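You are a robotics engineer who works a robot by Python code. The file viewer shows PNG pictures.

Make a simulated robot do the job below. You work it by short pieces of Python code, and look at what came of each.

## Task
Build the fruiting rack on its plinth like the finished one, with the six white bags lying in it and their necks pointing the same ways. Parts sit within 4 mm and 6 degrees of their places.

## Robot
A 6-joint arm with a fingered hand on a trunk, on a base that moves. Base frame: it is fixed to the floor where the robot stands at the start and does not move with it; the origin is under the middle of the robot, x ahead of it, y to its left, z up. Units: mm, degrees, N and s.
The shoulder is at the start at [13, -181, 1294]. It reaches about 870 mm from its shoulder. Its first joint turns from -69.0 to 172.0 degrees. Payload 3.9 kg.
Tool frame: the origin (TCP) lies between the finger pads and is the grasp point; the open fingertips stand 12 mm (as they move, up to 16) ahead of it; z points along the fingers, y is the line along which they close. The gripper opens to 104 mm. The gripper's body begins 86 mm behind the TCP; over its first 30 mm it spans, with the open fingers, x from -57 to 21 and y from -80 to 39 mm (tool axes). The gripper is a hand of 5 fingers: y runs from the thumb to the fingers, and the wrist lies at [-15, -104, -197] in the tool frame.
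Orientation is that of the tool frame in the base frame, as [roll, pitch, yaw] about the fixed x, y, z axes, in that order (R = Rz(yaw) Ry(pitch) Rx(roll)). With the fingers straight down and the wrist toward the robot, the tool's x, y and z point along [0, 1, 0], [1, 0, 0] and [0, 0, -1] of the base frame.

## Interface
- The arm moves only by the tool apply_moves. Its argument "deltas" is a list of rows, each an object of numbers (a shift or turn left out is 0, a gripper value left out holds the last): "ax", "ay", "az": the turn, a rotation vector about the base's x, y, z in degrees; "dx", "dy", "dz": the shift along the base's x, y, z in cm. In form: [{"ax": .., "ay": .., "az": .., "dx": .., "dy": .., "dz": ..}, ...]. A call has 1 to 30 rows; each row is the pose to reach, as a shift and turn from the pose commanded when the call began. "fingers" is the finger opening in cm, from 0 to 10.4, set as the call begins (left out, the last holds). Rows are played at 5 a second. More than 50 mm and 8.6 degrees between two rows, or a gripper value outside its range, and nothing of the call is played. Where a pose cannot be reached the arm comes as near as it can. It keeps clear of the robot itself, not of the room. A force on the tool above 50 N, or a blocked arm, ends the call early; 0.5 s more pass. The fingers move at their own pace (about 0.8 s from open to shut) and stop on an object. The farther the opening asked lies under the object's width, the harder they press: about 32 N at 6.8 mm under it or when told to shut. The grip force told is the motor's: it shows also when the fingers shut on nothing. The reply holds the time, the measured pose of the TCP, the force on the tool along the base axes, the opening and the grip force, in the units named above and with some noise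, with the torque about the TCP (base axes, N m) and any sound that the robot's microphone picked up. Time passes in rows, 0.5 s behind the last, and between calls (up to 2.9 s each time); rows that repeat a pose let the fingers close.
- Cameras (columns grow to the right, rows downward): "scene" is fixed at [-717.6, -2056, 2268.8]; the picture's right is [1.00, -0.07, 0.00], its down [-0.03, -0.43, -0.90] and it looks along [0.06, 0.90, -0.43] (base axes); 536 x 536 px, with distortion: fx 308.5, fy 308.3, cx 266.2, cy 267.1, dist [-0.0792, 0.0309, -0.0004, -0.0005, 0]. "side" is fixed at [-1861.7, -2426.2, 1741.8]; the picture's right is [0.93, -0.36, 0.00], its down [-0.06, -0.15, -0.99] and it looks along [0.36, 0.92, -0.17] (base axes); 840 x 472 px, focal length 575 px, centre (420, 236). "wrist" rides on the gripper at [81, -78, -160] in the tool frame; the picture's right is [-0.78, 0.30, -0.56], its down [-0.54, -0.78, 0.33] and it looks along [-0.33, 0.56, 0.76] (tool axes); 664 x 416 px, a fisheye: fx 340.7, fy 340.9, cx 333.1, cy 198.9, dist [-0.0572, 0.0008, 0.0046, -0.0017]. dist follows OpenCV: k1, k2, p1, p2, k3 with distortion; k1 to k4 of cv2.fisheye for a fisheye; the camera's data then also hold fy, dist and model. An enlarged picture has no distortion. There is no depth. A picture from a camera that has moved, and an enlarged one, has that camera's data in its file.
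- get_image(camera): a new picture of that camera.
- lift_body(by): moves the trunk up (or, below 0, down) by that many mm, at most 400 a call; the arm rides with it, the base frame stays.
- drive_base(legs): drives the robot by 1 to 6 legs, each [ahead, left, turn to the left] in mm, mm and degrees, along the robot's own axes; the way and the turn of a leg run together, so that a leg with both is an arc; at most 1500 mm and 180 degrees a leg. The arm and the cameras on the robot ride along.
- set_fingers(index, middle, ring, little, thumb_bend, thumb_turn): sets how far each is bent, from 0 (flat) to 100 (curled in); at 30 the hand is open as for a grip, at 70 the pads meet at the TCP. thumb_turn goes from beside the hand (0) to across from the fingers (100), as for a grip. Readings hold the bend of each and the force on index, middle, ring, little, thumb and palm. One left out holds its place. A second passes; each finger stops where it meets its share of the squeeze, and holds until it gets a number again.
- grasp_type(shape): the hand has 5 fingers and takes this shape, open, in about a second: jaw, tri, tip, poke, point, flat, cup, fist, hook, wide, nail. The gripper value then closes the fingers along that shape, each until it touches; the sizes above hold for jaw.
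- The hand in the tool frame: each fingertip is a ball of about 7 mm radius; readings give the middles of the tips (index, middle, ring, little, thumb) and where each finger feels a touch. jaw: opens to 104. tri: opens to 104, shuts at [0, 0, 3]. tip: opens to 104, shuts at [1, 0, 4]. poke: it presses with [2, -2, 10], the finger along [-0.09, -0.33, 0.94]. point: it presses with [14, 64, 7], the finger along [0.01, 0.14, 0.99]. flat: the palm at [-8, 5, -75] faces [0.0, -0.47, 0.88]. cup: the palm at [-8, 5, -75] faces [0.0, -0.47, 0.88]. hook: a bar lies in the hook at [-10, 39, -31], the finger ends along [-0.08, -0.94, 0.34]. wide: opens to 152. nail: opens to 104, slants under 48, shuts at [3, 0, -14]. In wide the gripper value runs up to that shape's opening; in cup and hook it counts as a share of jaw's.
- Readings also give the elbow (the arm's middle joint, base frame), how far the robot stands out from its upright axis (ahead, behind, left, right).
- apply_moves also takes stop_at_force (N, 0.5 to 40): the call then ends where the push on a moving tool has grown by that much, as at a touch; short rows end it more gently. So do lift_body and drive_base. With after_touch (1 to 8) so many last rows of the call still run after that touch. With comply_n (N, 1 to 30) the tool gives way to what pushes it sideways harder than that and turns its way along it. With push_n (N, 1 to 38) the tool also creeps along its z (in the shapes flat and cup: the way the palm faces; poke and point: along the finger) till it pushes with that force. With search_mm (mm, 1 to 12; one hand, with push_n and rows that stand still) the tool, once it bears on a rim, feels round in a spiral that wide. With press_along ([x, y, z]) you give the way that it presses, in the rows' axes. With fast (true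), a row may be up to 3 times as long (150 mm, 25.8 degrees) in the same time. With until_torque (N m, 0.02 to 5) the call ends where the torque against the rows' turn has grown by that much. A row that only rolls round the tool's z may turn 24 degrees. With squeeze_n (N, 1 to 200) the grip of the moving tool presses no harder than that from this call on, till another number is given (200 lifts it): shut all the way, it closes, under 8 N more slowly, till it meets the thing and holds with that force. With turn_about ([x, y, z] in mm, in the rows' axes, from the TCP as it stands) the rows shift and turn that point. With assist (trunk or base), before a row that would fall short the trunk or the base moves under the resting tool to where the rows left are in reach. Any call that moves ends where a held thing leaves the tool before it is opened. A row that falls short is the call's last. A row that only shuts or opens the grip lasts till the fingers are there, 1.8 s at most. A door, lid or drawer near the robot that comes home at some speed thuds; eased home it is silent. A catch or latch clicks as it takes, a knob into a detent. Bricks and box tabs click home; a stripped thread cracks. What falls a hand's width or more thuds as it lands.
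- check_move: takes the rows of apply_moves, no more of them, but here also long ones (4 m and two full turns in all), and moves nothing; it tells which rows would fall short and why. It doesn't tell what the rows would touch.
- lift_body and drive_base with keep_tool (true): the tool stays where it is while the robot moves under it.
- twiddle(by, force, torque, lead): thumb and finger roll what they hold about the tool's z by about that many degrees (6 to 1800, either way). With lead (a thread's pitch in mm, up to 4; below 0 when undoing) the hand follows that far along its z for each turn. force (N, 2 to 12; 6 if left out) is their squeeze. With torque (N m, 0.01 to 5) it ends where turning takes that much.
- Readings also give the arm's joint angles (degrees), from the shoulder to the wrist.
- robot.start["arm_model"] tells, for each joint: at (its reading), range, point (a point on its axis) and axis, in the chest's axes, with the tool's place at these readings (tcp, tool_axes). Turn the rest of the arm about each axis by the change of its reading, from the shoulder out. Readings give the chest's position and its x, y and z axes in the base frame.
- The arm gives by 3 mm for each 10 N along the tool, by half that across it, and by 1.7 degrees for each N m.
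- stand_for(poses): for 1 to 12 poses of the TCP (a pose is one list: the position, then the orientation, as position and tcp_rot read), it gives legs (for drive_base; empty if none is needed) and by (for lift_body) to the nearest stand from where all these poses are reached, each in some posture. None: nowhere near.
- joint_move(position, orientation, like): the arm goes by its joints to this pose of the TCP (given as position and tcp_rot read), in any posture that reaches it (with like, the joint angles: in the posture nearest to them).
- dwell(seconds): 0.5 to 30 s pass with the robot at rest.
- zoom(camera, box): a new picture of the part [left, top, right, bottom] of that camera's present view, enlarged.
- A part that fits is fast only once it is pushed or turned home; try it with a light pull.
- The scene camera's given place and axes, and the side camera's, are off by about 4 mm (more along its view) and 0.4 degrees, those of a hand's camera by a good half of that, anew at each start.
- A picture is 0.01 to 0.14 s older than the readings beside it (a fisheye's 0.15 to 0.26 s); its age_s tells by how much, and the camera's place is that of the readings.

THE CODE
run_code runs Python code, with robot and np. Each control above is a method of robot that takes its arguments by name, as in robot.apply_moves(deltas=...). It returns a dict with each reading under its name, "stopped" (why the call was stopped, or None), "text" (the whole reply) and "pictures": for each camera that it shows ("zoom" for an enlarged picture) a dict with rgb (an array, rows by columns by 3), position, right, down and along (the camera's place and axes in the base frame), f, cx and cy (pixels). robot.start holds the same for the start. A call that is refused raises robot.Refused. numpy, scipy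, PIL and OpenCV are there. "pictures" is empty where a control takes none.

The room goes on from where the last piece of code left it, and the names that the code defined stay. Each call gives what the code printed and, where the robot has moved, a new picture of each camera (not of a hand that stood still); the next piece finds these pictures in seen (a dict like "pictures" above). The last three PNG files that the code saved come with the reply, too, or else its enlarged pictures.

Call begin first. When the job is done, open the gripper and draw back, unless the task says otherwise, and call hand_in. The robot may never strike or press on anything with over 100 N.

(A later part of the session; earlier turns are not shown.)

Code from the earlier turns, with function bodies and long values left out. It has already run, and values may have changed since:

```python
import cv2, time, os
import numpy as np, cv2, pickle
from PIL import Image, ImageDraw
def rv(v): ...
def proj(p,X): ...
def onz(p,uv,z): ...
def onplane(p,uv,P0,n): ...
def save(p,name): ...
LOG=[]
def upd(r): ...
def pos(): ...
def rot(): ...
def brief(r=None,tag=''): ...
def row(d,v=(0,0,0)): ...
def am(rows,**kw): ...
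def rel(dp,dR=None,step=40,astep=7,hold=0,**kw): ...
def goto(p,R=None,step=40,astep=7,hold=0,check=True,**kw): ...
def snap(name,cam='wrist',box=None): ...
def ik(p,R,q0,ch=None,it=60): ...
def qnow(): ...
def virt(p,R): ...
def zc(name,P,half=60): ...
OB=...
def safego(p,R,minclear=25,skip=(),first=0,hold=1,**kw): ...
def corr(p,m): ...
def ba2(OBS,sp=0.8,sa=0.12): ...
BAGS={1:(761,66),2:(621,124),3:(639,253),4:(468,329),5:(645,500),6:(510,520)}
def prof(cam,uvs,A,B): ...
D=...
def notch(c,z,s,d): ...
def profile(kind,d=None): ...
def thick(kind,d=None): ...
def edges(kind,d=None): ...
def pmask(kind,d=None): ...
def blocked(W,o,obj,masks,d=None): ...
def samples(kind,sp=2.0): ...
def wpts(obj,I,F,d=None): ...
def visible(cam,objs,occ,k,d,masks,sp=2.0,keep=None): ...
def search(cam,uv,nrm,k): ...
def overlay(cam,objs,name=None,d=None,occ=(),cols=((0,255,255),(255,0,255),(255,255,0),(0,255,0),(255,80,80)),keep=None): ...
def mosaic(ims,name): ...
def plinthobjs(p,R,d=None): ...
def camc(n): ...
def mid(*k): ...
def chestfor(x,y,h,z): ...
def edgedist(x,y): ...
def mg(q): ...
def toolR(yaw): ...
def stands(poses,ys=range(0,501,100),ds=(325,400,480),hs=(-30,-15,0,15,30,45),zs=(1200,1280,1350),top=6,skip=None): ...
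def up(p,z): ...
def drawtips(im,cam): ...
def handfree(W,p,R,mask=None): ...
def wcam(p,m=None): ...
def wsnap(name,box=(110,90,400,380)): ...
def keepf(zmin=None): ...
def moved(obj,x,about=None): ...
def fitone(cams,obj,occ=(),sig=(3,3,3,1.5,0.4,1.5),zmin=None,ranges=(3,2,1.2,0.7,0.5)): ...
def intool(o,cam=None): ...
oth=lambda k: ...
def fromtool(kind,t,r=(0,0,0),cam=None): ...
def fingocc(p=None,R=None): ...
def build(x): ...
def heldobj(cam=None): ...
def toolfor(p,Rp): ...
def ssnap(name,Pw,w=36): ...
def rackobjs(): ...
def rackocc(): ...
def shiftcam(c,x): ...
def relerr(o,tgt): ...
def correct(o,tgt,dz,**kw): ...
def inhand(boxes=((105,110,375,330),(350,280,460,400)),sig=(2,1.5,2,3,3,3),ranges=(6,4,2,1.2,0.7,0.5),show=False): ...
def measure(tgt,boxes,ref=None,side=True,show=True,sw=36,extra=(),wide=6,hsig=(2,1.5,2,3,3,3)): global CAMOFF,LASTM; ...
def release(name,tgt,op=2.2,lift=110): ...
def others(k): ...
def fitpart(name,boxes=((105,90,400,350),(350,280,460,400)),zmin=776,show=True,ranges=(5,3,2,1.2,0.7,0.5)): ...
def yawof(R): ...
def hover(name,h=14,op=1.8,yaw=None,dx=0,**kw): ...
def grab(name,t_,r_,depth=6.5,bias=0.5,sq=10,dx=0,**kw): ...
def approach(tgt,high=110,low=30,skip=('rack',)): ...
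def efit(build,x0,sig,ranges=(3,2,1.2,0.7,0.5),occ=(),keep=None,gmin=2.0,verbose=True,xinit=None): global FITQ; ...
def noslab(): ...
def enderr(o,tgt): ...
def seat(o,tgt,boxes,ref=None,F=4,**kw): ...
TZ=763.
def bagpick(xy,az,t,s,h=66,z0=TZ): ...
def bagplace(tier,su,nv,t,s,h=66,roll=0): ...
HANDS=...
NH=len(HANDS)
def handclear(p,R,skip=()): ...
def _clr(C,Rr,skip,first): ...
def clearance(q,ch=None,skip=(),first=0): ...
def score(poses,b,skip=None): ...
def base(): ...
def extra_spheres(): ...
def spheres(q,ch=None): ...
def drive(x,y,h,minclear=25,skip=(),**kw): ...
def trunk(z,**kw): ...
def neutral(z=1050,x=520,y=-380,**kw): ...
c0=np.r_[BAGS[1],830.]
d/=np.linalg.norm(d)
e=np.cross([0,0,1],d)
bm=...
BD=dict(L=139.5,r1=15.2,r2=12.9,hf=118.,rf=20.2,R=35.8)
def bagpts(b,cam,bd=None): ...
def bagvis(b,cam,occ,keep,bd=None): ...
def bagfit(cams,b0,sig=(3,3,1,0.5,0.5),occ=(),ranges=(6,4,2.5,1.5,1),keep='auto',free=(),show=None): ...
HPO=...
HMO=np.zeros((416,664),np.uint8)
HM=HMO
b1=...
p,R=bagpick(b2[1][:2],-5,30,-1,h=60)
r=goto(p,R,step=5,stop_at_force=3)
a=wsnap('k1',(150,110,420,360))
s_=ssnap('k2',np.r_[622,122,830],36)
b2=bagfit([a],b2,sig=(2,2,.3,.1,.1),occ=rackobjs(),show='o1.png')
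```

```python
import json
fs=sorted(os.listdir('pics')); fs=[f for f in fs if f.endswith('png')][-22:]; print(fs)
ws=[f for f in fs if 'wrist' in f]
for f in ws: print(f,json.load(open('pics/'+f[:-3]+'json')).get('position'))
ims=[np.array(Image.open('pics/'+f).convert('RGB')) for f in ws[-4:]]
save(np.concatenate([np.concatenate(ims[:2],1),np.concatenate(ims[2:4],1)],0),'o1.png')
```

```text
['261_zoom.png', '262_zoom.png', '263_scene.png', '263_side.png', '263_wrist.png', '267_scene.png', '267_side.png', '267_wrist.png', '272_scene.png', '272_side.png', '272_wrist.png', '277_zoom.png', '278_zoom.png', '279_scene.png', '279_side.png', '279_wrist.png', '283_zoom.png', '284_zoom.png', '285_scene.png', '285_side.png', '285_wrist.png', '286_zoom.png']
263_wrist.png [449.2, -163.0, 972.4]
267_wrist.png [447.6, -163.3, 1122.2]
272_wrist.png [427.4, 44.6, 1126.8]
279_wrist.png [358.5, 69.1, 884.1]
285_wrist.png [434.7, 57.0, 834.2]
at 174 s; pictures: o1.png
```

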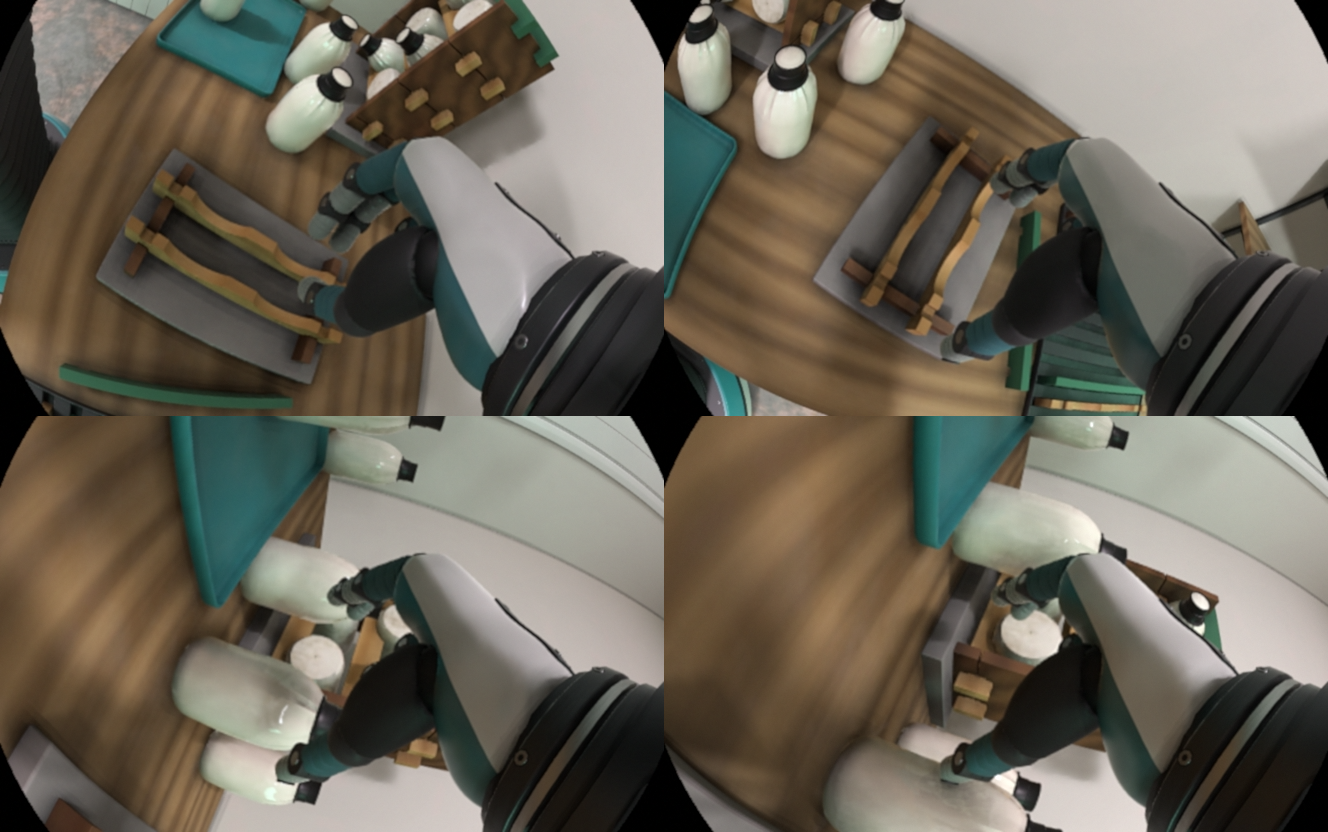

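```python
brief(rel(-rot()[:,2]*100,step=10,hold=2))
a=wsnap('k1',(150,160,420,416)); s_=ssnap('k2',np.r_[680,70,830],42); s_['occ']=[]
b2=bagfit([a,s_],('bag',np.r_[646,28,762.],np.eye(3)),sig=(5,5,1,.3,.3),occ=rackobjs(),ranges=(8,6,4,2.5,1.5,1),show='o1.png'); print(b2[1])
b1=bagfit([s_],('bag',np.r_[760,60,762.],np.eye(3)),sig=(2,2,.5,.3,.3),occ=rackobjs()+[b2]); print(b1[1])
x,sd=efit(lambda x:([corr(s_,np.r_[0,0,0,x])],rackobjs(),D),np.zeros(3),[.05]*3,ranges=(3,2,1,0.6)); print('rack vs side cam',x*57)
```

```text
t 177.2 pos [532.3 129.1 873.9] rpy [-179.5   60.3  175.7] F [ 0.4 -0.1  0. ] gap 95.4 gf 0.1 
  bagfit n 288 med 0.27 x [ 2.4   1.1  -0.99 -0.08  0.18] sd [0.21 0.11 0.1  0.11 0.18]
[648.19  29.01 761.01]
  bagfit n 155 med 0.30 x [ 2.2   0.51  0.52 -0.11  0.  ] sd [1.08 1.02 0.35 0.21 0.22]
[762.2   60.38 762.52]
  fit n 1054 med|e| 0.24 inl 0.71
rack vs side cam [-0.57 -0.47 -1.79]
at 177 s; pictures: scene, wrist, side, o1.png
```

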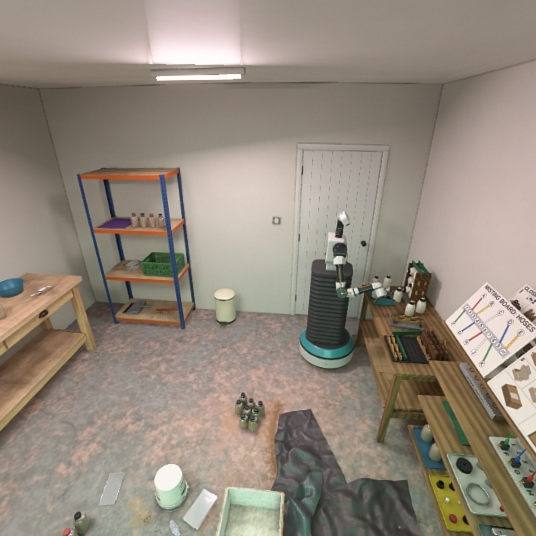

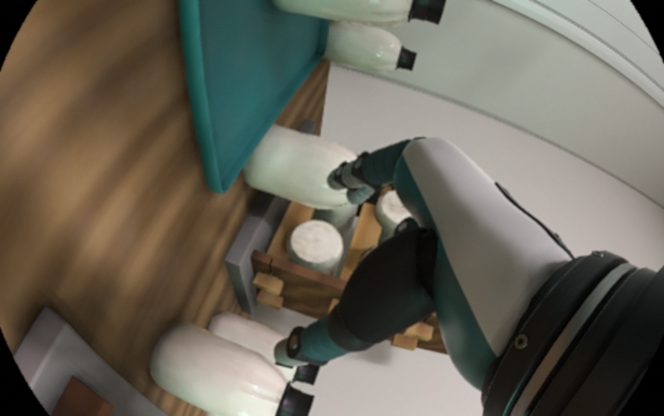

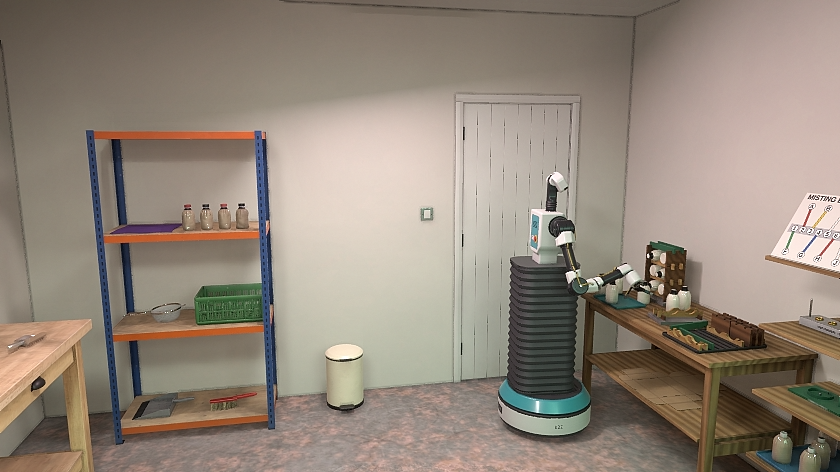

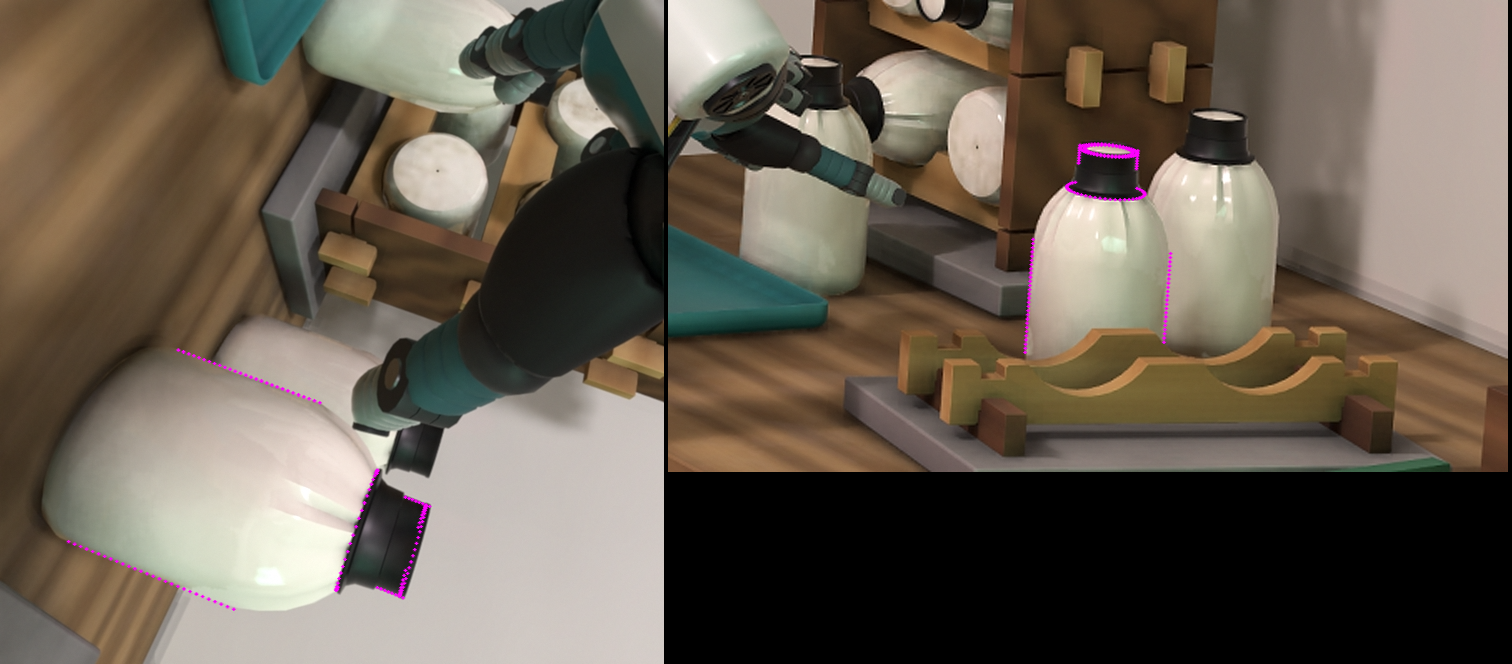

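```python
BAGS[2]=tuple(b2[1][:2]); OB['bag2'][0][:2]=BAGS[2]; BAGS[1]=(762,60.5); OB['bag1'][0][:2]=BAGS[1]; TZ=762.
OB['rack']=([564,-90,772],-20,[130,85,10.5]); OB['rackS']=([564,-90,794],-20,[106,65,12]); OB['rackR']=([564,-90,807],-20,[123,34,17])
for t in (30,35):
  for az in (-50,-40,-30,-20,-10):
    p,R=bagpick(BAGS[2],az,t,-1,h=60)
    c=min(handclear(p-R[:,2]*k,R,skip=('bag2',)) for k in(0,40,80))
    q,ok,sv=ik(p,R,qnow()); q2,ok2,sv2=ik(p-R[:,2]*90,R,qnow())
    print(t,az,c,ok,q,round(sv,2),ok2,q2,clearance(q,skip=('bag2',),first=NH))
```

```text
30 -50 (24.0, 'bag1', 2) True [ 21.26   0.95   0.    75.94  13.18 -29.75 -84.04] 0.28 True [ 10.5   -6.8    0.    98.28   3.29 -41.19 -81.47] (78.0, 'rackS', 27)
30 -40 (22.0, 'rackS', 0) True [  21.4     6.44    0.     78.27   34.45  -35.98 -101.52] 0.29 True [  9.06   2.23   0.   102.33  22.79 -45.88 -91.72] (65.0, 'rackS', 27)
30 -30 (20.0, 'rackS', 0) True [  23.13   11.87    0.     76.66   52.31  -42.71 -115.92] 0.28 True [   8.88   12.24    0.    102.83   41.96  -48.89 -100.59] (53.0, 'rackR', 27)
30 -20 (9.0, 'rackR', 12) True [  26.78   16.3     0.     71.11   66.76  -50.71 -129.15] 0.27 True [  10.5    21.45    0.     99.62   61.18  -52.12 -111.38] (42.0, 'rackR', 27)
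30 -10 (-17.0, 'rackR', 12) True [  32.84   19.13    0.     61.05   76.76  -60.38 -141.87] 0.23 True [  14.6    27.96    0.     92.36   77.98  -58.57 -124.19] (36.0, 'rackR', 27)
35 -50 (23.0, 'bag1', 2) True [ 22.89   1.77   0.    76.27  14.53 -35.66 -81.38] 0.32 True [ 13.22  -5.32   0.    98.91   4.97 -48.41 -78.11] (85.0, 'rackS', 27)
35 -40 (22.0, 'rackS', 0) True [ 23.29   6.89   0.    77.75  33.19 -41.22 -96.9 ] 0.32 True [ 12.02   3.36   0.   102.25  22.93 -52.49 -87.14] (74.0, 'rackS', 27)
35 -30 (20.0, 'rackS', 0) True [  25.2    11.84    0.     75.75   49.35  -47.4  -110.48] 0.3 True [ 12.04  12.72   0.   102.34  40.85 -55.17 -95.5 ] (61.0, 'rackR', 27)
35 -20 (15.0, 'rackR', 12) True [  28.92   15.85    0.     70.11   62.58  -54.75 -123.35] 0.28 True [  13.79   21.13    0.     98.97   58.49  -58.18 -105.7 ] (52.0, 'rackR', 27)
35 -10 (-1.0, 'rackR', 12) True [  34.95   18.42    0.     60.15   71.87  -63.53 -136.13] 0.24 True [  17.83   27.      0.     91.88   73.67  -64.06 -117.85] (47.0, 'rackR', 27)
at 177 s; pictures: none, as the robot has not moved
```

```python
p,R=bagpick(BAGS[2],-35,30,-1,h=60)
safego(p-R[:,2]*100+[0,0,10],R,step=20,astep=5,minclear=15)
def seebag(b,show=None,side=True,occ=(),sig=(3,3,.5,.3,.3),ranges=(8,6,4,2.5,1.5,1)):
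    v=virt(pos(),rot()); W=np.array([b[1]+b[2]@[x,y,h] for x in(-38,38) for y in(-38,38) for h in(0,136)]); uv=proj(v,W)
    lo=np.maximum(uv.min(0),[60,0]); hi=np.minimum(uv.max(0),[450,416]); cams=[wsnap('k1',(lo[0],lo[1],hi[0],hi[1]))]
    if side:
        s_=ssnap('k2',b[1]+b[2][:,2]*68,36); s_['occ']=[('sphere',pos()+rot()@np.array(c,float),np.eye(3),r) for c,r in HANDS]; cams.append(s_)
    b=bagfit(cams,b,sig=sig,occ=rackobjs()+list(occ),ranges=ranges,show=show)
    print('  bag',b[1],'h60 in tool',rot().T@(b[1]+b[2][:,2]*60-pos())); return b
b2=seebag(b2)
for k in (60,35):
    r=goto(p-R[:,2]*k,R,step=5,stop_at_force=2.5); brief(r)
    b2=seebag(b2,show='o1.png')
```

```text
path True [  7.87   7.01   0.   106.77  30.76 -49.93 -94.02] 30 0.33 (59.0, 'bag2', 2)
 t 179.0 pos [574.1  81.7 885.4] rpy [179.5  59.7 144.6] F [-0.1 -0.2 -0.2] gap 95.4 gf 0.0 
  bagfit n 240 med 0.27 x [-0.66 -0.67  0.25 -0.06  0.1 ] sd [0.2  0.15 0.11 0.15 0.18]
  bag [647.42  28.27 761.27] h60 in tool [  9.52  -1.76 110.81]
 t 181.4 pos [605.1  59.7 855.4] rpy [-179.5   59.9  145.4] F [ 0.5 -0.5 -1.2] gap 95.4 gf 0.2 
  bagfit n 213 med 0.25 x [ 0.58  0.61 -0.01  0.05  0.04] sd [0.25 0.19 0.15 0.2  0.21]
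  bag [647.95  28.93 761.25] h60 in tool [ 2.98 -0.18 62.96]
 t 182.8 pos [621.   46.4 843. ] rpy [-179.7   60.   145.1] F [-1.  -0.7  0. ] gap 95.4 gf 0.1 
  bagfit n 205 med 0.32 x [-0.73 -0.76  0.23 -0.05  0.04] sd [0.28 0.22 0.16 0.2  0.21]
  bag [647.18  28.11 761.49] h60 in tool [ 2.55  0.52 38.6 ]
at 183 s; pictures: scene, wrist, side, o1.png
```

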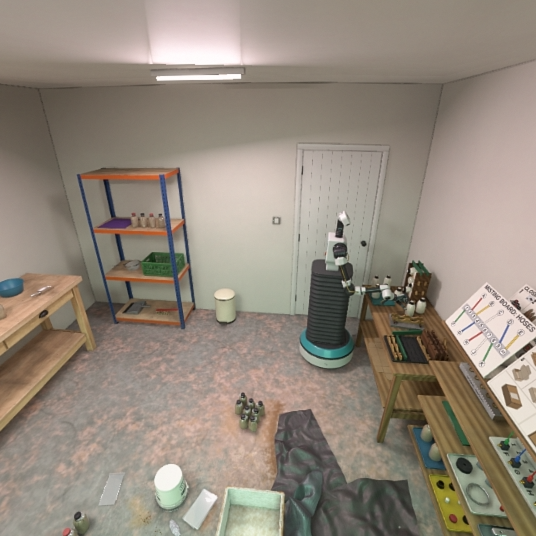

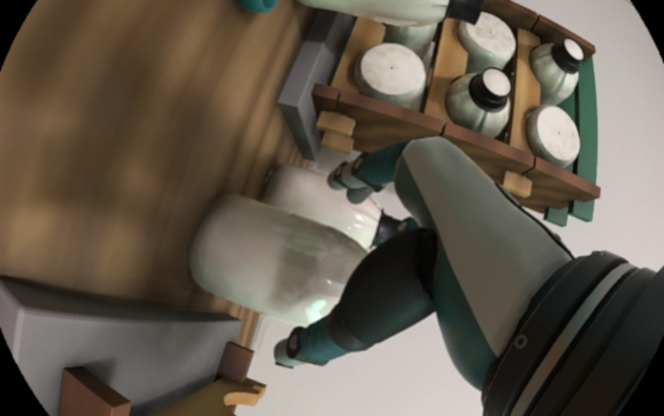

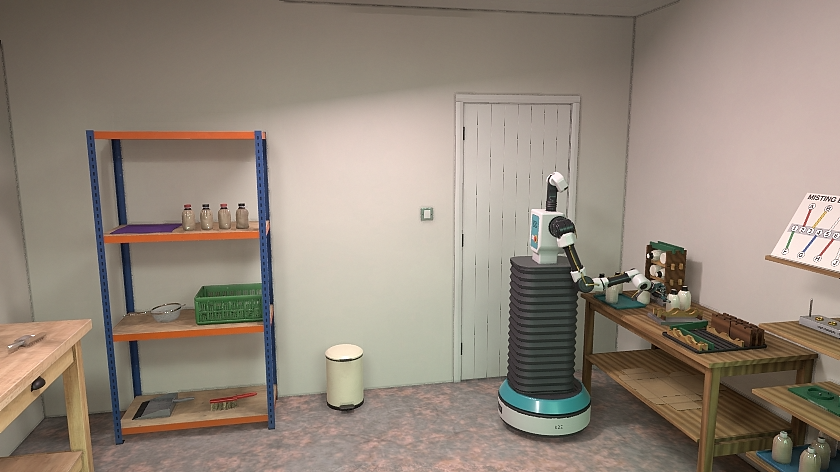

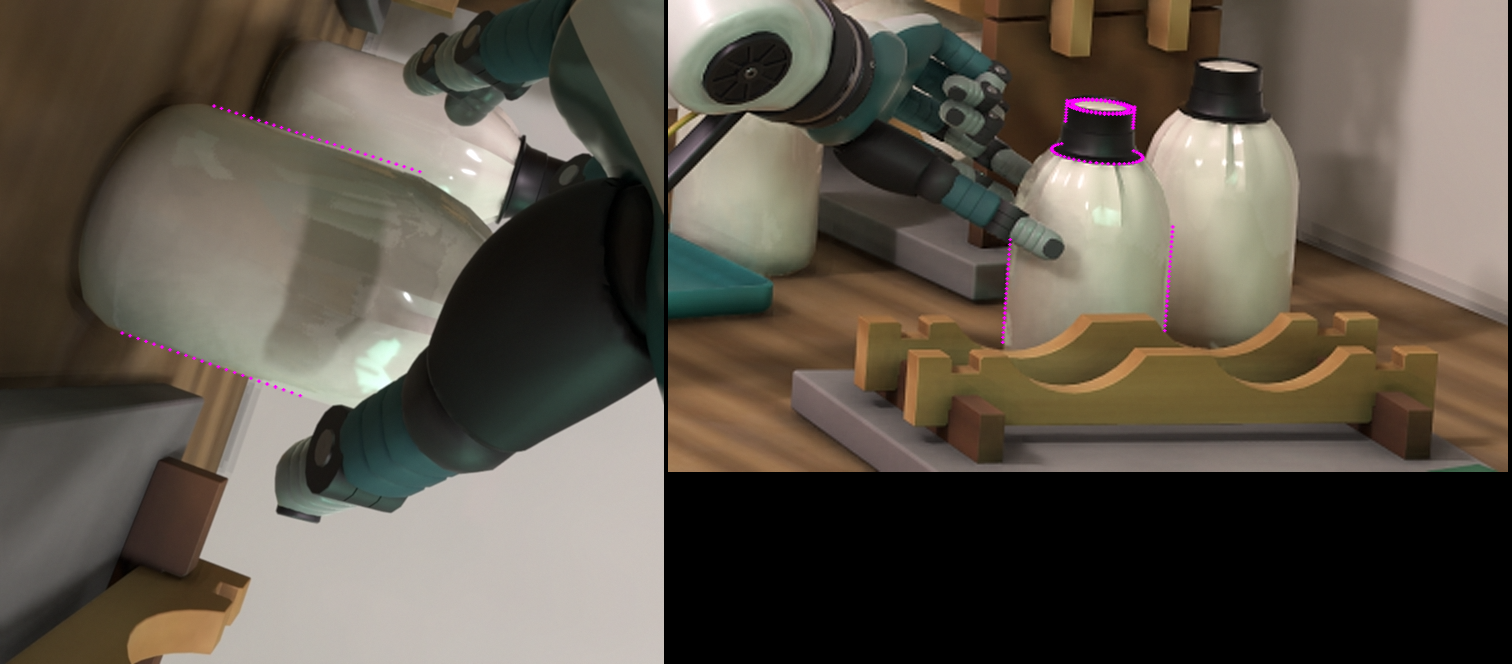

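```python
for k in (18,8):
    t_=rot().T@(b2[1]+[0,0,60]-pos())-[0,0,3.5+k]
    r=rel(rot()@t_,step=3,stop_at_force=2); brief(r); print(r['finger forces'])
    b2=seebag(b2,show='o1.png',sig=(2,2,.5,1,1))
    if r['stopped']: break
s_=ssnap('k3',pos()+[0,0,50],22); save(s_,'o2.png')
pp=proj(robot.start['pictures']['scene'],pos()+[0,0,50]); save(snap('k4','scene',[pp[0]-14,pp[1]-14,pp[0]+14,pp[1]+14]),'o3.png')
```

```text
t 184.4 pos [631.8  40.8 831.4] rpy [-179.5   60.   145.3] F [1.  0.2 1. ] gap 95.4 gf 0.1 
[0.0, 0.0, 0.1, 0.1, 0.0, 0.0]
  bagfit n 211 med 0.27 x [ 1.16  1.38 -0.07  0.78 -0.83] sd [0.24 0.17 0.13 0.19 0.24]
  bag [649.29  30.39 761.42] h60 in tool [-1.49  0.76 22.55]
 t 186.0 pos [640.1  35.6 827.8] rpy [-179.8   59.9  145. ] F [-0.7 -0.3 -0.1] gap 95.4 gf 0.0 STOP:stopped in row 4: the force on the tool changed by as much as was asked; the commanded pose now lies on the row's line, as far along as the tool got
[0.1, 0.1, 0.1, 0.0, 0.0, 0.1]
  bagfit n 218 med 0.35 x [ 2.51 -3.23  0.12 -0.49  0.27] sd [0.24 0.17 0.13 0.17 0.23]
  bag [651.5   26.59 761.52] h60 in tool [-1.79 -1.04 15.63]
at 186 s; pictures: scene, wrist, side, o1.png, o2.png, o3.png
```

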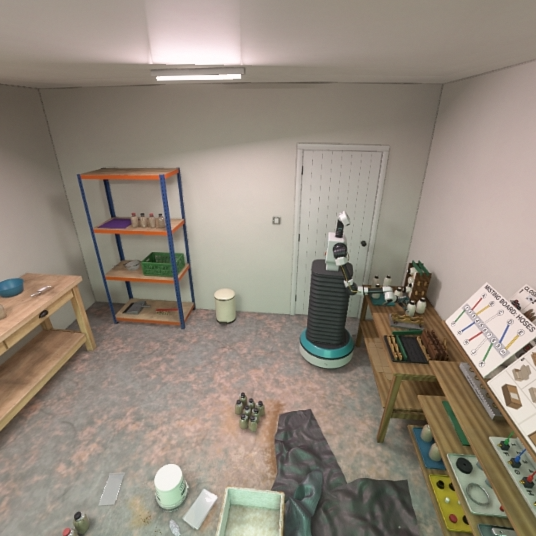

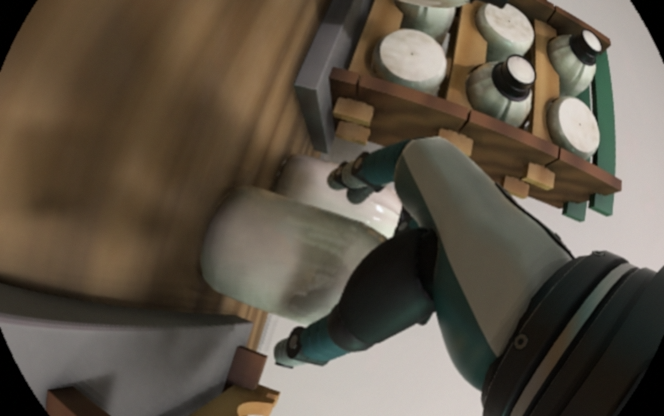

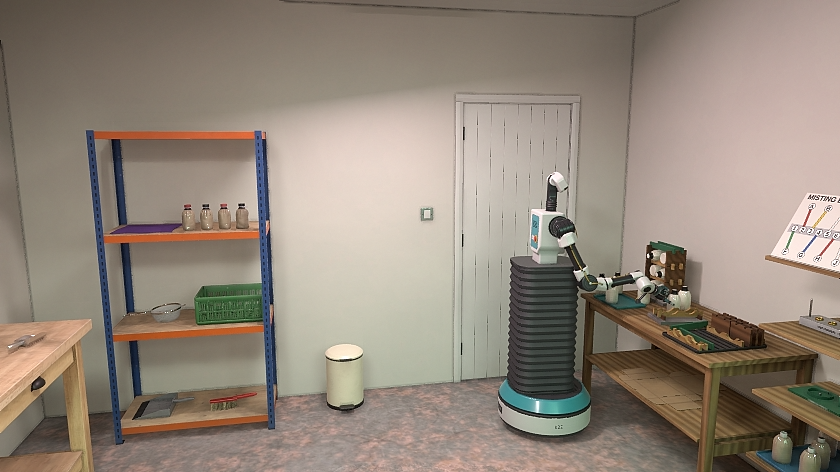

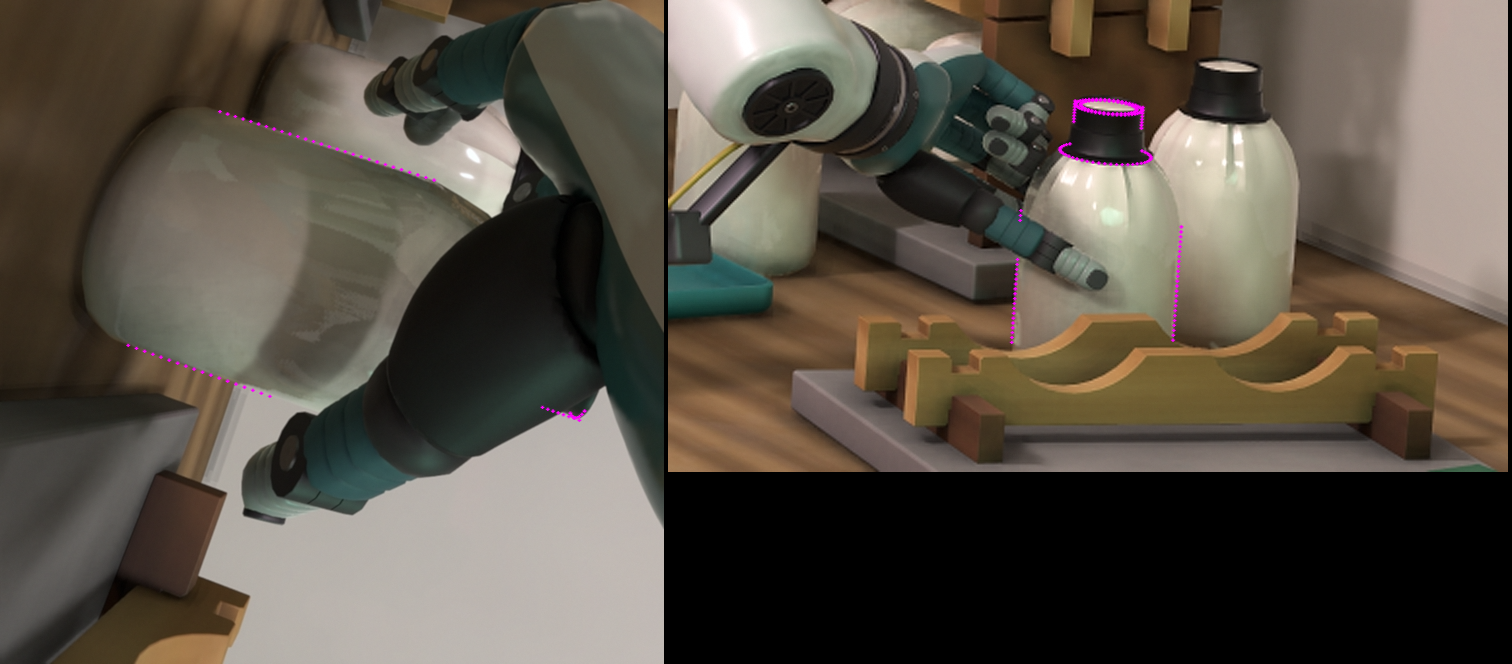

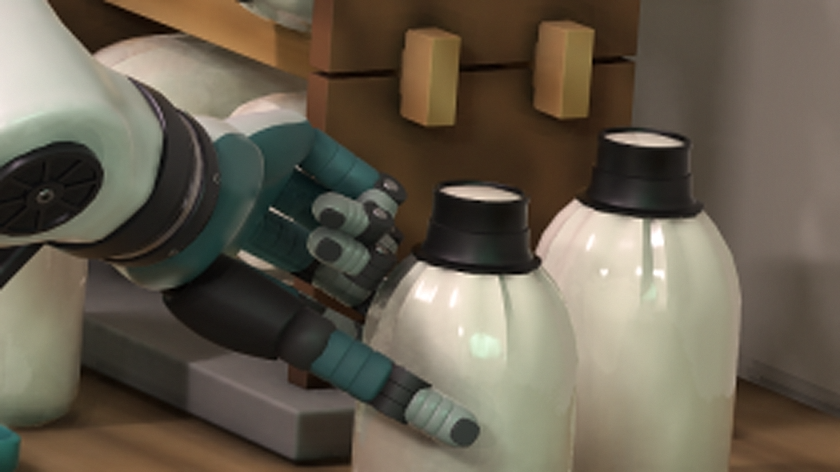

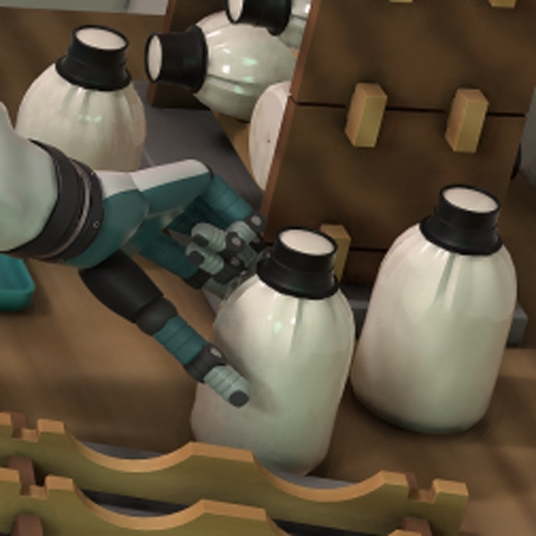

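```python
brief(rel(-rot()[:,2]*100,step=10,hold=1))
def sf(**kw):
    r=upd(robot.set_fingers(**kw)); print('sf',kw,'bend',r['bend'],'gap',r['finger_gap'],'gf',r['finger_force'],'ff',r['finger forces'],'\n   tips',r['fingertips'],r.get('touch'),r['stopped'] or ''); return r
sf(ring=30,little=30)
sf(index=42,middle=42,ring=38,little=38,thumb_bend=42)
sf(index=30,middle=30,ring=30,little=30,thumb_bend=30)
b2=seebag(b2,show='o1.png')
```

```text
t 188.6 pos [568.6  86.3 877.9] rpy [-179.5   60.   145.3] F [-0.6 -1.1 -0.5] gap 95.4 gf 0.2 
sf {'ring': 30, 'little': 30} bend [31.0, 32.0, 89.0, 90.0, 35.0, 97.0] gap 99.5 gf 0.1 ff [0.1, 0.0, 0.1, 0.0, 0.0, 0.0] 
   tips [[8.3, 56.0, 4.8], [-8.2, 57.5, 3.5], [-27.6, -5.5, -45.4], [-38.1, -8.6, -52.0], [-0.1, -58.4, 1.3]] None 
sf {'index': 42, 'middle': 42, 'ring': 38, 'little': 38, 'thumb_bend': 42} bend [28.0, 42.0, 80.0, 82.0, 42.0, 98.0] gap 90.4 gf 0.0 ff [0.0, 0.0, 0.0, 0.1, 0.1, 0.0] 
   tips [[7.3, 61.0, 2.3], [-12.3, 42.5, 4.3], [-26.8, 1.6, -30.3], [-38.6, -0.4, -39.8], [2.0, -45.3, 2.8]] None 
sf {'index': 30, 'middle': 30, 'ring': 30, 'little': 30, 'thumb_bend': 30} bend [30.0, 30.0, 73.0, 75.0, 34.0, 97.0] gap 104.2 gf 0.0 ff [0.1, 0.0, 0.1, 0.0, 0.0, 0.0] 
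   tips [[6.3, 59.0, 3.3], [-10.8, 59.4, 3.4], [-26.1, 13.6, -19.4], [-38.9, 9.1, -29.8], [-0.5, -60.3, 1.0]] None 
  bagfit n 240 med 0.37 x [ 0.66  0.4  -0.25 -0.03  0.09] sd [0.23 0.17 0.14 0.19 0.2 ]
  bag [652.06  26.96 761.27] h60 in tool [ -2.03  -0.63 116.59]
at 193 s; pictures: scene, wrist, side, o1.png
```

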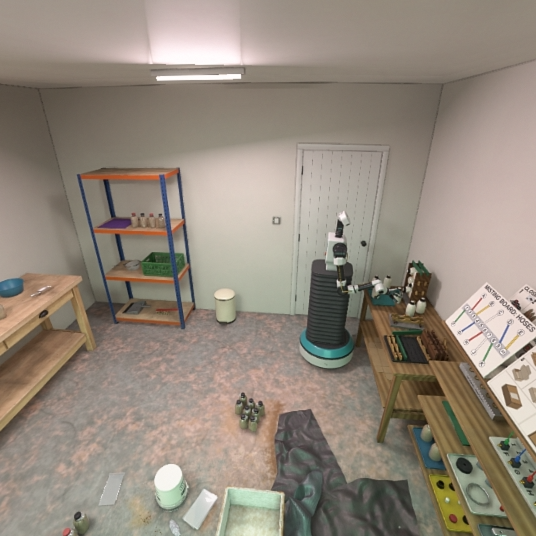

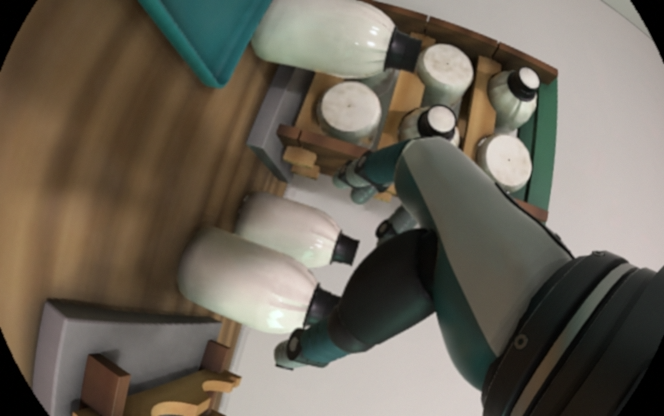

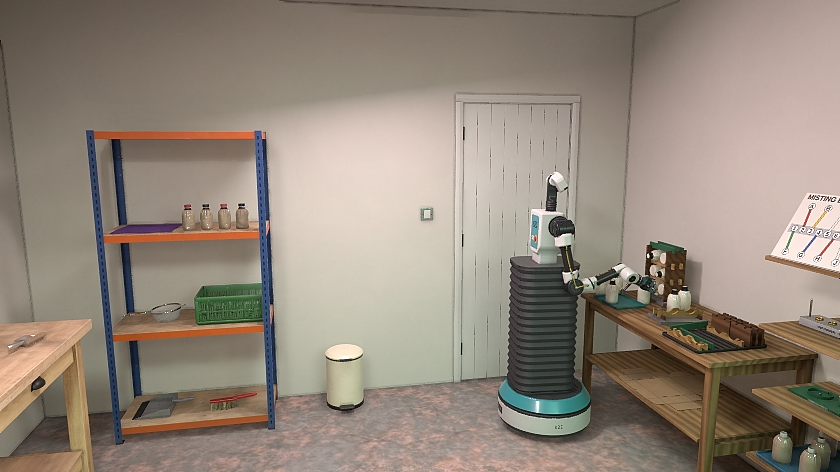

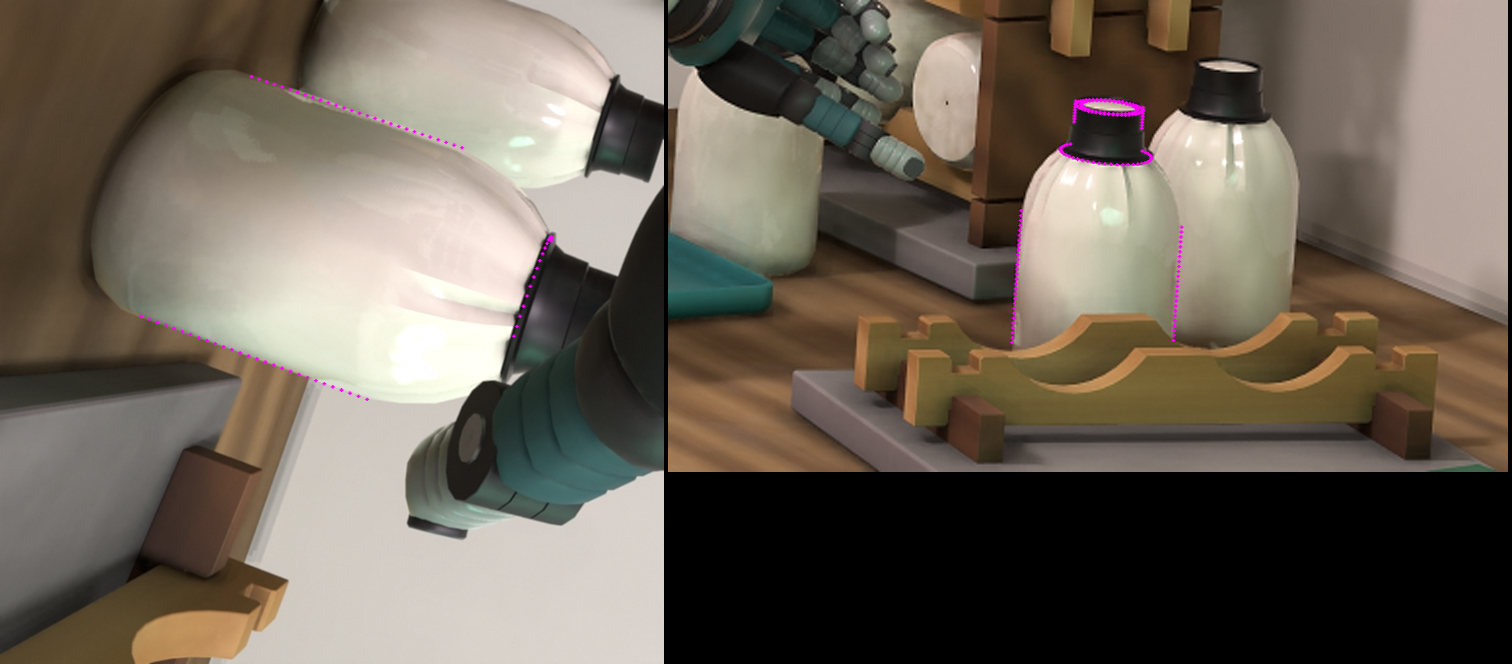

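```python
r=upd(robot.grasp_type(shape='jaw')); print(r['bend'],r['fingertips'])
r=am([row([0,0,0])]*4,fingers=8.4,squeeze_n=18); print(r['bend'],r['fingertips'],r['finger_gap'])
sf(index=50,middle=50,thumb_bend=50)
r=upd(robot.dwell(seconds=1)); print(r['bend'],r['fingertips'])
r=am([row([0,0,0])]*4,fingers=8.4); print(r['bend'],r['fingertips'],r['finger_gap'])
r=am([row([0,0,0])]*4,fingers=10); print(r['bend'],r['fingertips'],r['finger_gap'])
```

```text
[30.0, 30.0, 33.0, 35.0, 33.0, 97.0] [[6.3, 59.0, 3.3], [-10.8, 59.4, 3.4], [-27.2, 55.7, 0.8], [-42.1, 54.1, -17.8], [-0.7, -58.8, 1.6]]
[38.0, 38.0, 37.0, 38.0, 37.0, 98.0] [[6.2, 48.9, 4.9], [-11.3, 49.1, 4.5], [-27.5, 50.3, 1.7], [-42.0, 49.6, -15.8], [0.0, -49.7, 2.9]] 84.9
sf {'index': 50, 'middle': 50, 'thumb_bend': 50} bend [49.0, 50.0, 37.0, 38.0, 48.0, 99.0] gap 53.1 gf 0.0 ff [0.0, 0.0, 0.0, 0.1, 0.0, 0.1] 
   tips [[5.6, 33.5, 4.0], [-11.4, 33.7, 3.8], [-27.5, 50.3, 1.7], [-42.0, 49.6, -15.8], [2.0, -34.5, 4.1]] None 
[50.0, 50.0, 37.0, 38.0, 48.0, 99.0] [[5.8, 33.9, 3.7], [-11.4, 33.7, 3.8], [-27.5, 50.3, 1.7], [-42.0, 49.6, -15.8], [2.0, -34.5, 4.1]]
[38.0, 38.0, 38.0, 41.0, 37.0, 98.0] [[6.3, 48.4, 3.5], [-11.3, 49.2, 3.6], [-27.5, 50.3, 1.7], [-42.1, 47.3, -14.1], [-0.4, -49.6, 2.9]] 85.3
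[34.0, 32.0, 32.0, 35.0, 34.0, 97.0] [[6.1, 51.8, 4.9], [-10.9, 56.7, 4.3], [-26.8, 58.2, 0.7], [-42.1, 51.9, -16.9], [0.2, -58.5, 2.2]] 96.9
at 199 s; pictures: scene, wrist, side
```

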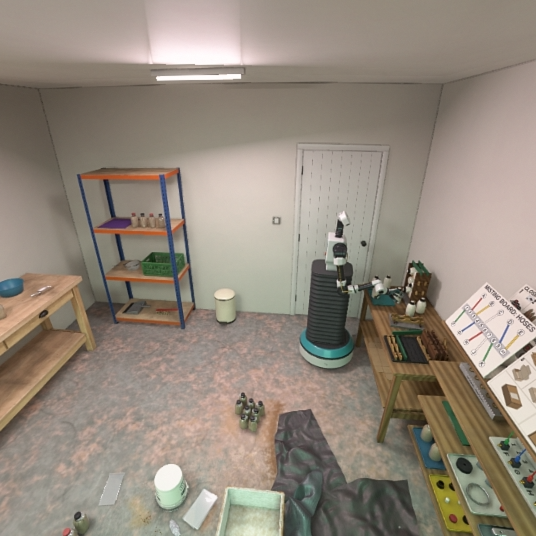

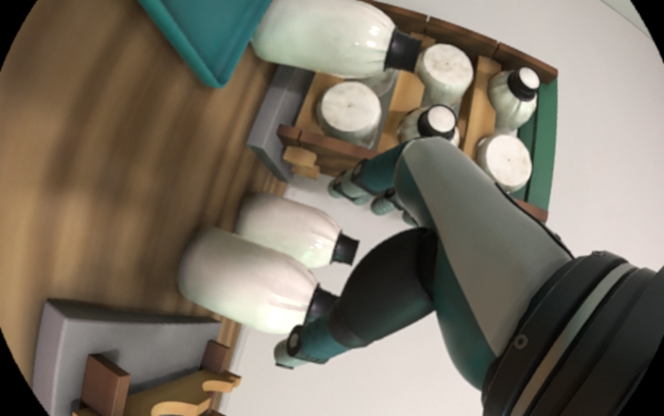

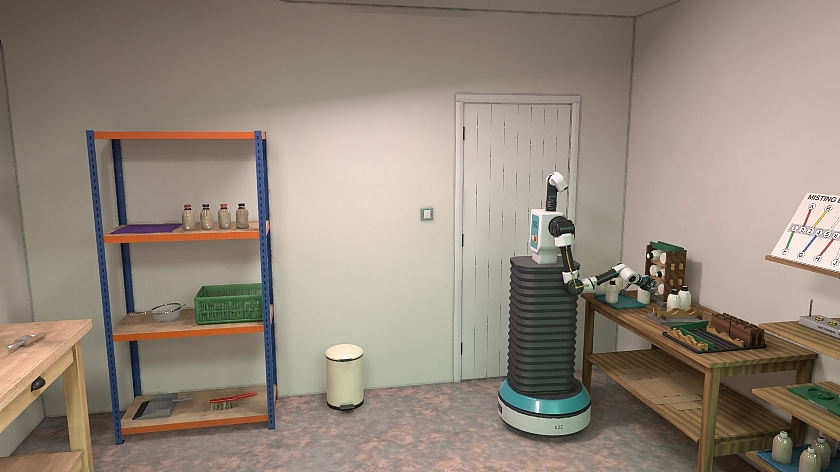

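```python
HANDS=[([0,-57,2],9),([6,57,3],9),([-11,57,3],9),([-28,57,0],9),([-42,55,-17],9),([0,60,-25],16),([-35,58,-45],18),([0,56,-55],20),([0,-54,-25],13),([0,-52,-60],18),([-15,25,-95],38),([-15,-30,-115],42),([-15,-70,-160],48),([-15,-104,-197],55),([81,-78,-160],26),([45,-85,-175],26)]
NH=len(HANDS); HANDS_OPEN=list(HANDS)
def creep(b,h=58,ks=(50,20,0),deep=2,**kw):
    for k in ks:
        R=rot(); a=R.T@np.array([0,0,1.]); n=np.array([0,0,1.])-a*a[2]; n/=np.linalg.norm(n)
        t_=R.T@(b[1]+[0,0,h]-pos())-[0,0,3.5+k]-n*deep
        r=rel(R@t_,step=5 if k else 3,stop_at_force=2.5); brief(r)
        old=b[1].copy(); b=seebag(b,show='o1.png',sig=(2,2,.5,.5,.5),**kw)
        if r['stopped'] or np.linalg.norm(b[1]-old)>4: print('CHECK'); break
    return b
r=am([row([0,0,0])]*3,fingers=10.4)
b2=creep(b2)
```

```text
t 207.6 pos [612.   54.1 846.8] rpy [-179.7   59.9  145.2] F [-0.4  0.3 -0.8] gap 95.7 gf 0.1 
  bagfit n 204 med 0.30 x [-0.42 -0.38  0.13 -0.04  0.07] sd [0.28 0.21 0.18 0.26 0.28]
  bag [651.56  26.54 761.4 ] h60 in tool [-2.21  0.13 54.46]
 t 211.7 pos [631.9  41.1 828.9] rpy [-179.7   60.   145.2] F [ 0.2 -0.4  0.5] gap 95.7 gf 0.1 
  bagfit n 218 med 0.32 x [ 0.42  0.72 -0.09  0.01 -0.17] sd [0.23 0.16 0.12 0.17 0.21]
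  bag [652.17  27.27 761.31] h60 in tool [-5.63  0.13 24.93]
 t 216.0 pos [649.2  29.8 821.7] rpy [-179.6   59.9  145.2] F [ 0.4  0.1 -0.3] gap 95.7 gf 0.0 
  bagfit n 202 med 0.26 x [ 0.46  0.54 -0.2  -0.12 -0.05] sd [0.31 0.24 0.19 0.26 0.28]
  bag [652.68  27.68 761.11] h60 in tool [-1.41  0.13  3.61]
at 216 s; pictures: scene, wrist, side, o1.png
```

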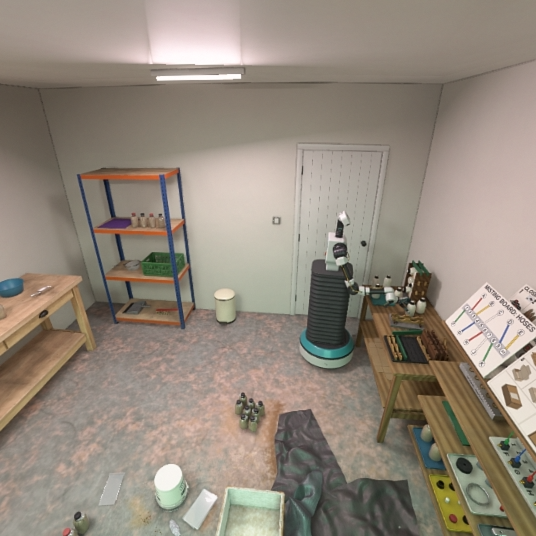

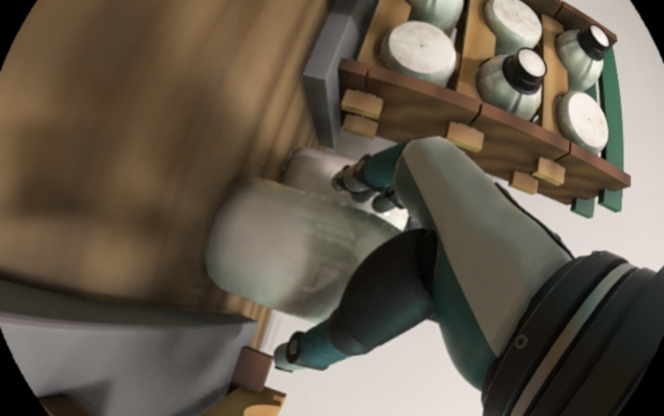

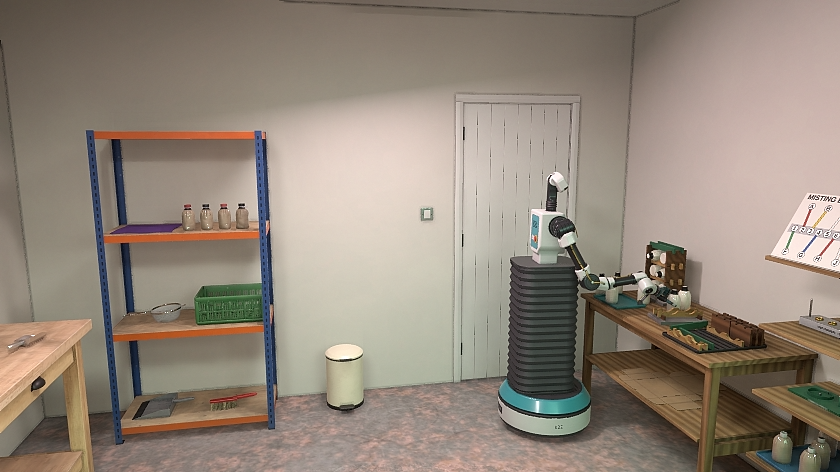

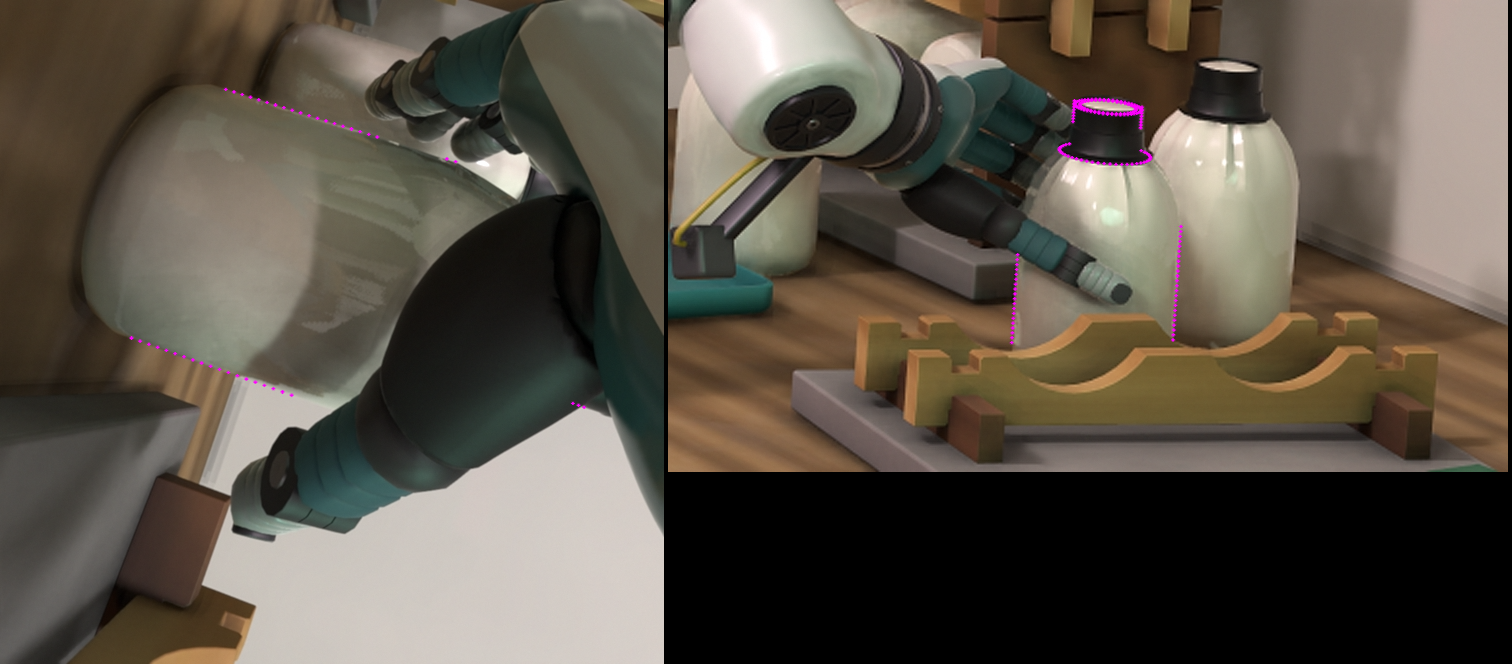

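```python
r=am([row([0,0,0])]*4,fingers=8.2); print(r['fingertips'],r['finger forces'])
r=am([row([0,0,0])]*7,fingers=6.0,squeeze_n=15); print(r['text'])
b2=seebag(b2,show='o1.png',sig=(2,2,1,3,3)); print(b2[2][:,2])
```

```text
[[5.7, 46.0, 6.1], [-10.8, 43.6, 3.8], [-27.3, 44.4, 1.8], [-42.0, 46.6, -14.5], [-0.5, -40.5, 3.8]] [3.8, 1.2, 0.1, 0.1, 4.5, 0.0]
clock: 222.0
position: [649.4, 30.1, 821.8]
tcp_rot: [-179.4, 60.0, 145.4]
force: [0.5, -0.4, 0.3]
mean force: [0.17, -0.17, -0.07]
torque: [-0.06, 0.0, 0.05]
finger_gap: 72.5
finger_force: 15.1
shape: jaw
bend: [41.0, 43.0, 43.0, 45.0, 44.0, 99.0]
finger forces: [4.5, 5.6, 1.3, 0.0, 11.4, 0.0]
fingertips: [[6.9, 44.2, 4.5], [-10.8, 43.6, 3.8], [-26.8, 43.2, -0.5], [-41.9, 42.0, -12.6], [1.7, -38.2, 4.0]]
touch: [[6.2, 37.9, 4.7], [-10.6, 38.2, 2.5], [-27.0, 36.9, -0.4], -, [0.0, -32.9, 4.2]]
joint angles: [22.2, 8.6, 0.0, 77.6, 42.5, -39.1, -108.9]
elbow: [175.7, 187.3, 953.6]
joints allow a turn about the tool's z of: [50.0, -140.0]
trunk travel left (down, up): [-356.0, 101.0]
robot x, y, heading: [80.6, 448.9, -15.1]
stands out: [697.0, 319.0, 284.0, 352.0]
chest position: [60.6, 451.1, 1252.1]
chest axes: [[0.9642, -0.2635, -0.0299], [0.2637, 0.9646, 0.0023], [0.0283, -0.0101, 0.9995]]
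  bagfit n 211 med 0.30 x [ 2.11  3.2  -0.4  -1.21  1.36] sd [0.36 0.29 0.24 0.38 0.4 ]
  bag [653.22  29.48 760.74] h60 in tool [-0.92  3.42  3.71]
[0.02 0.02 1.  ]
at 222 s; pictures: scene, wrist, side, o1.png
```

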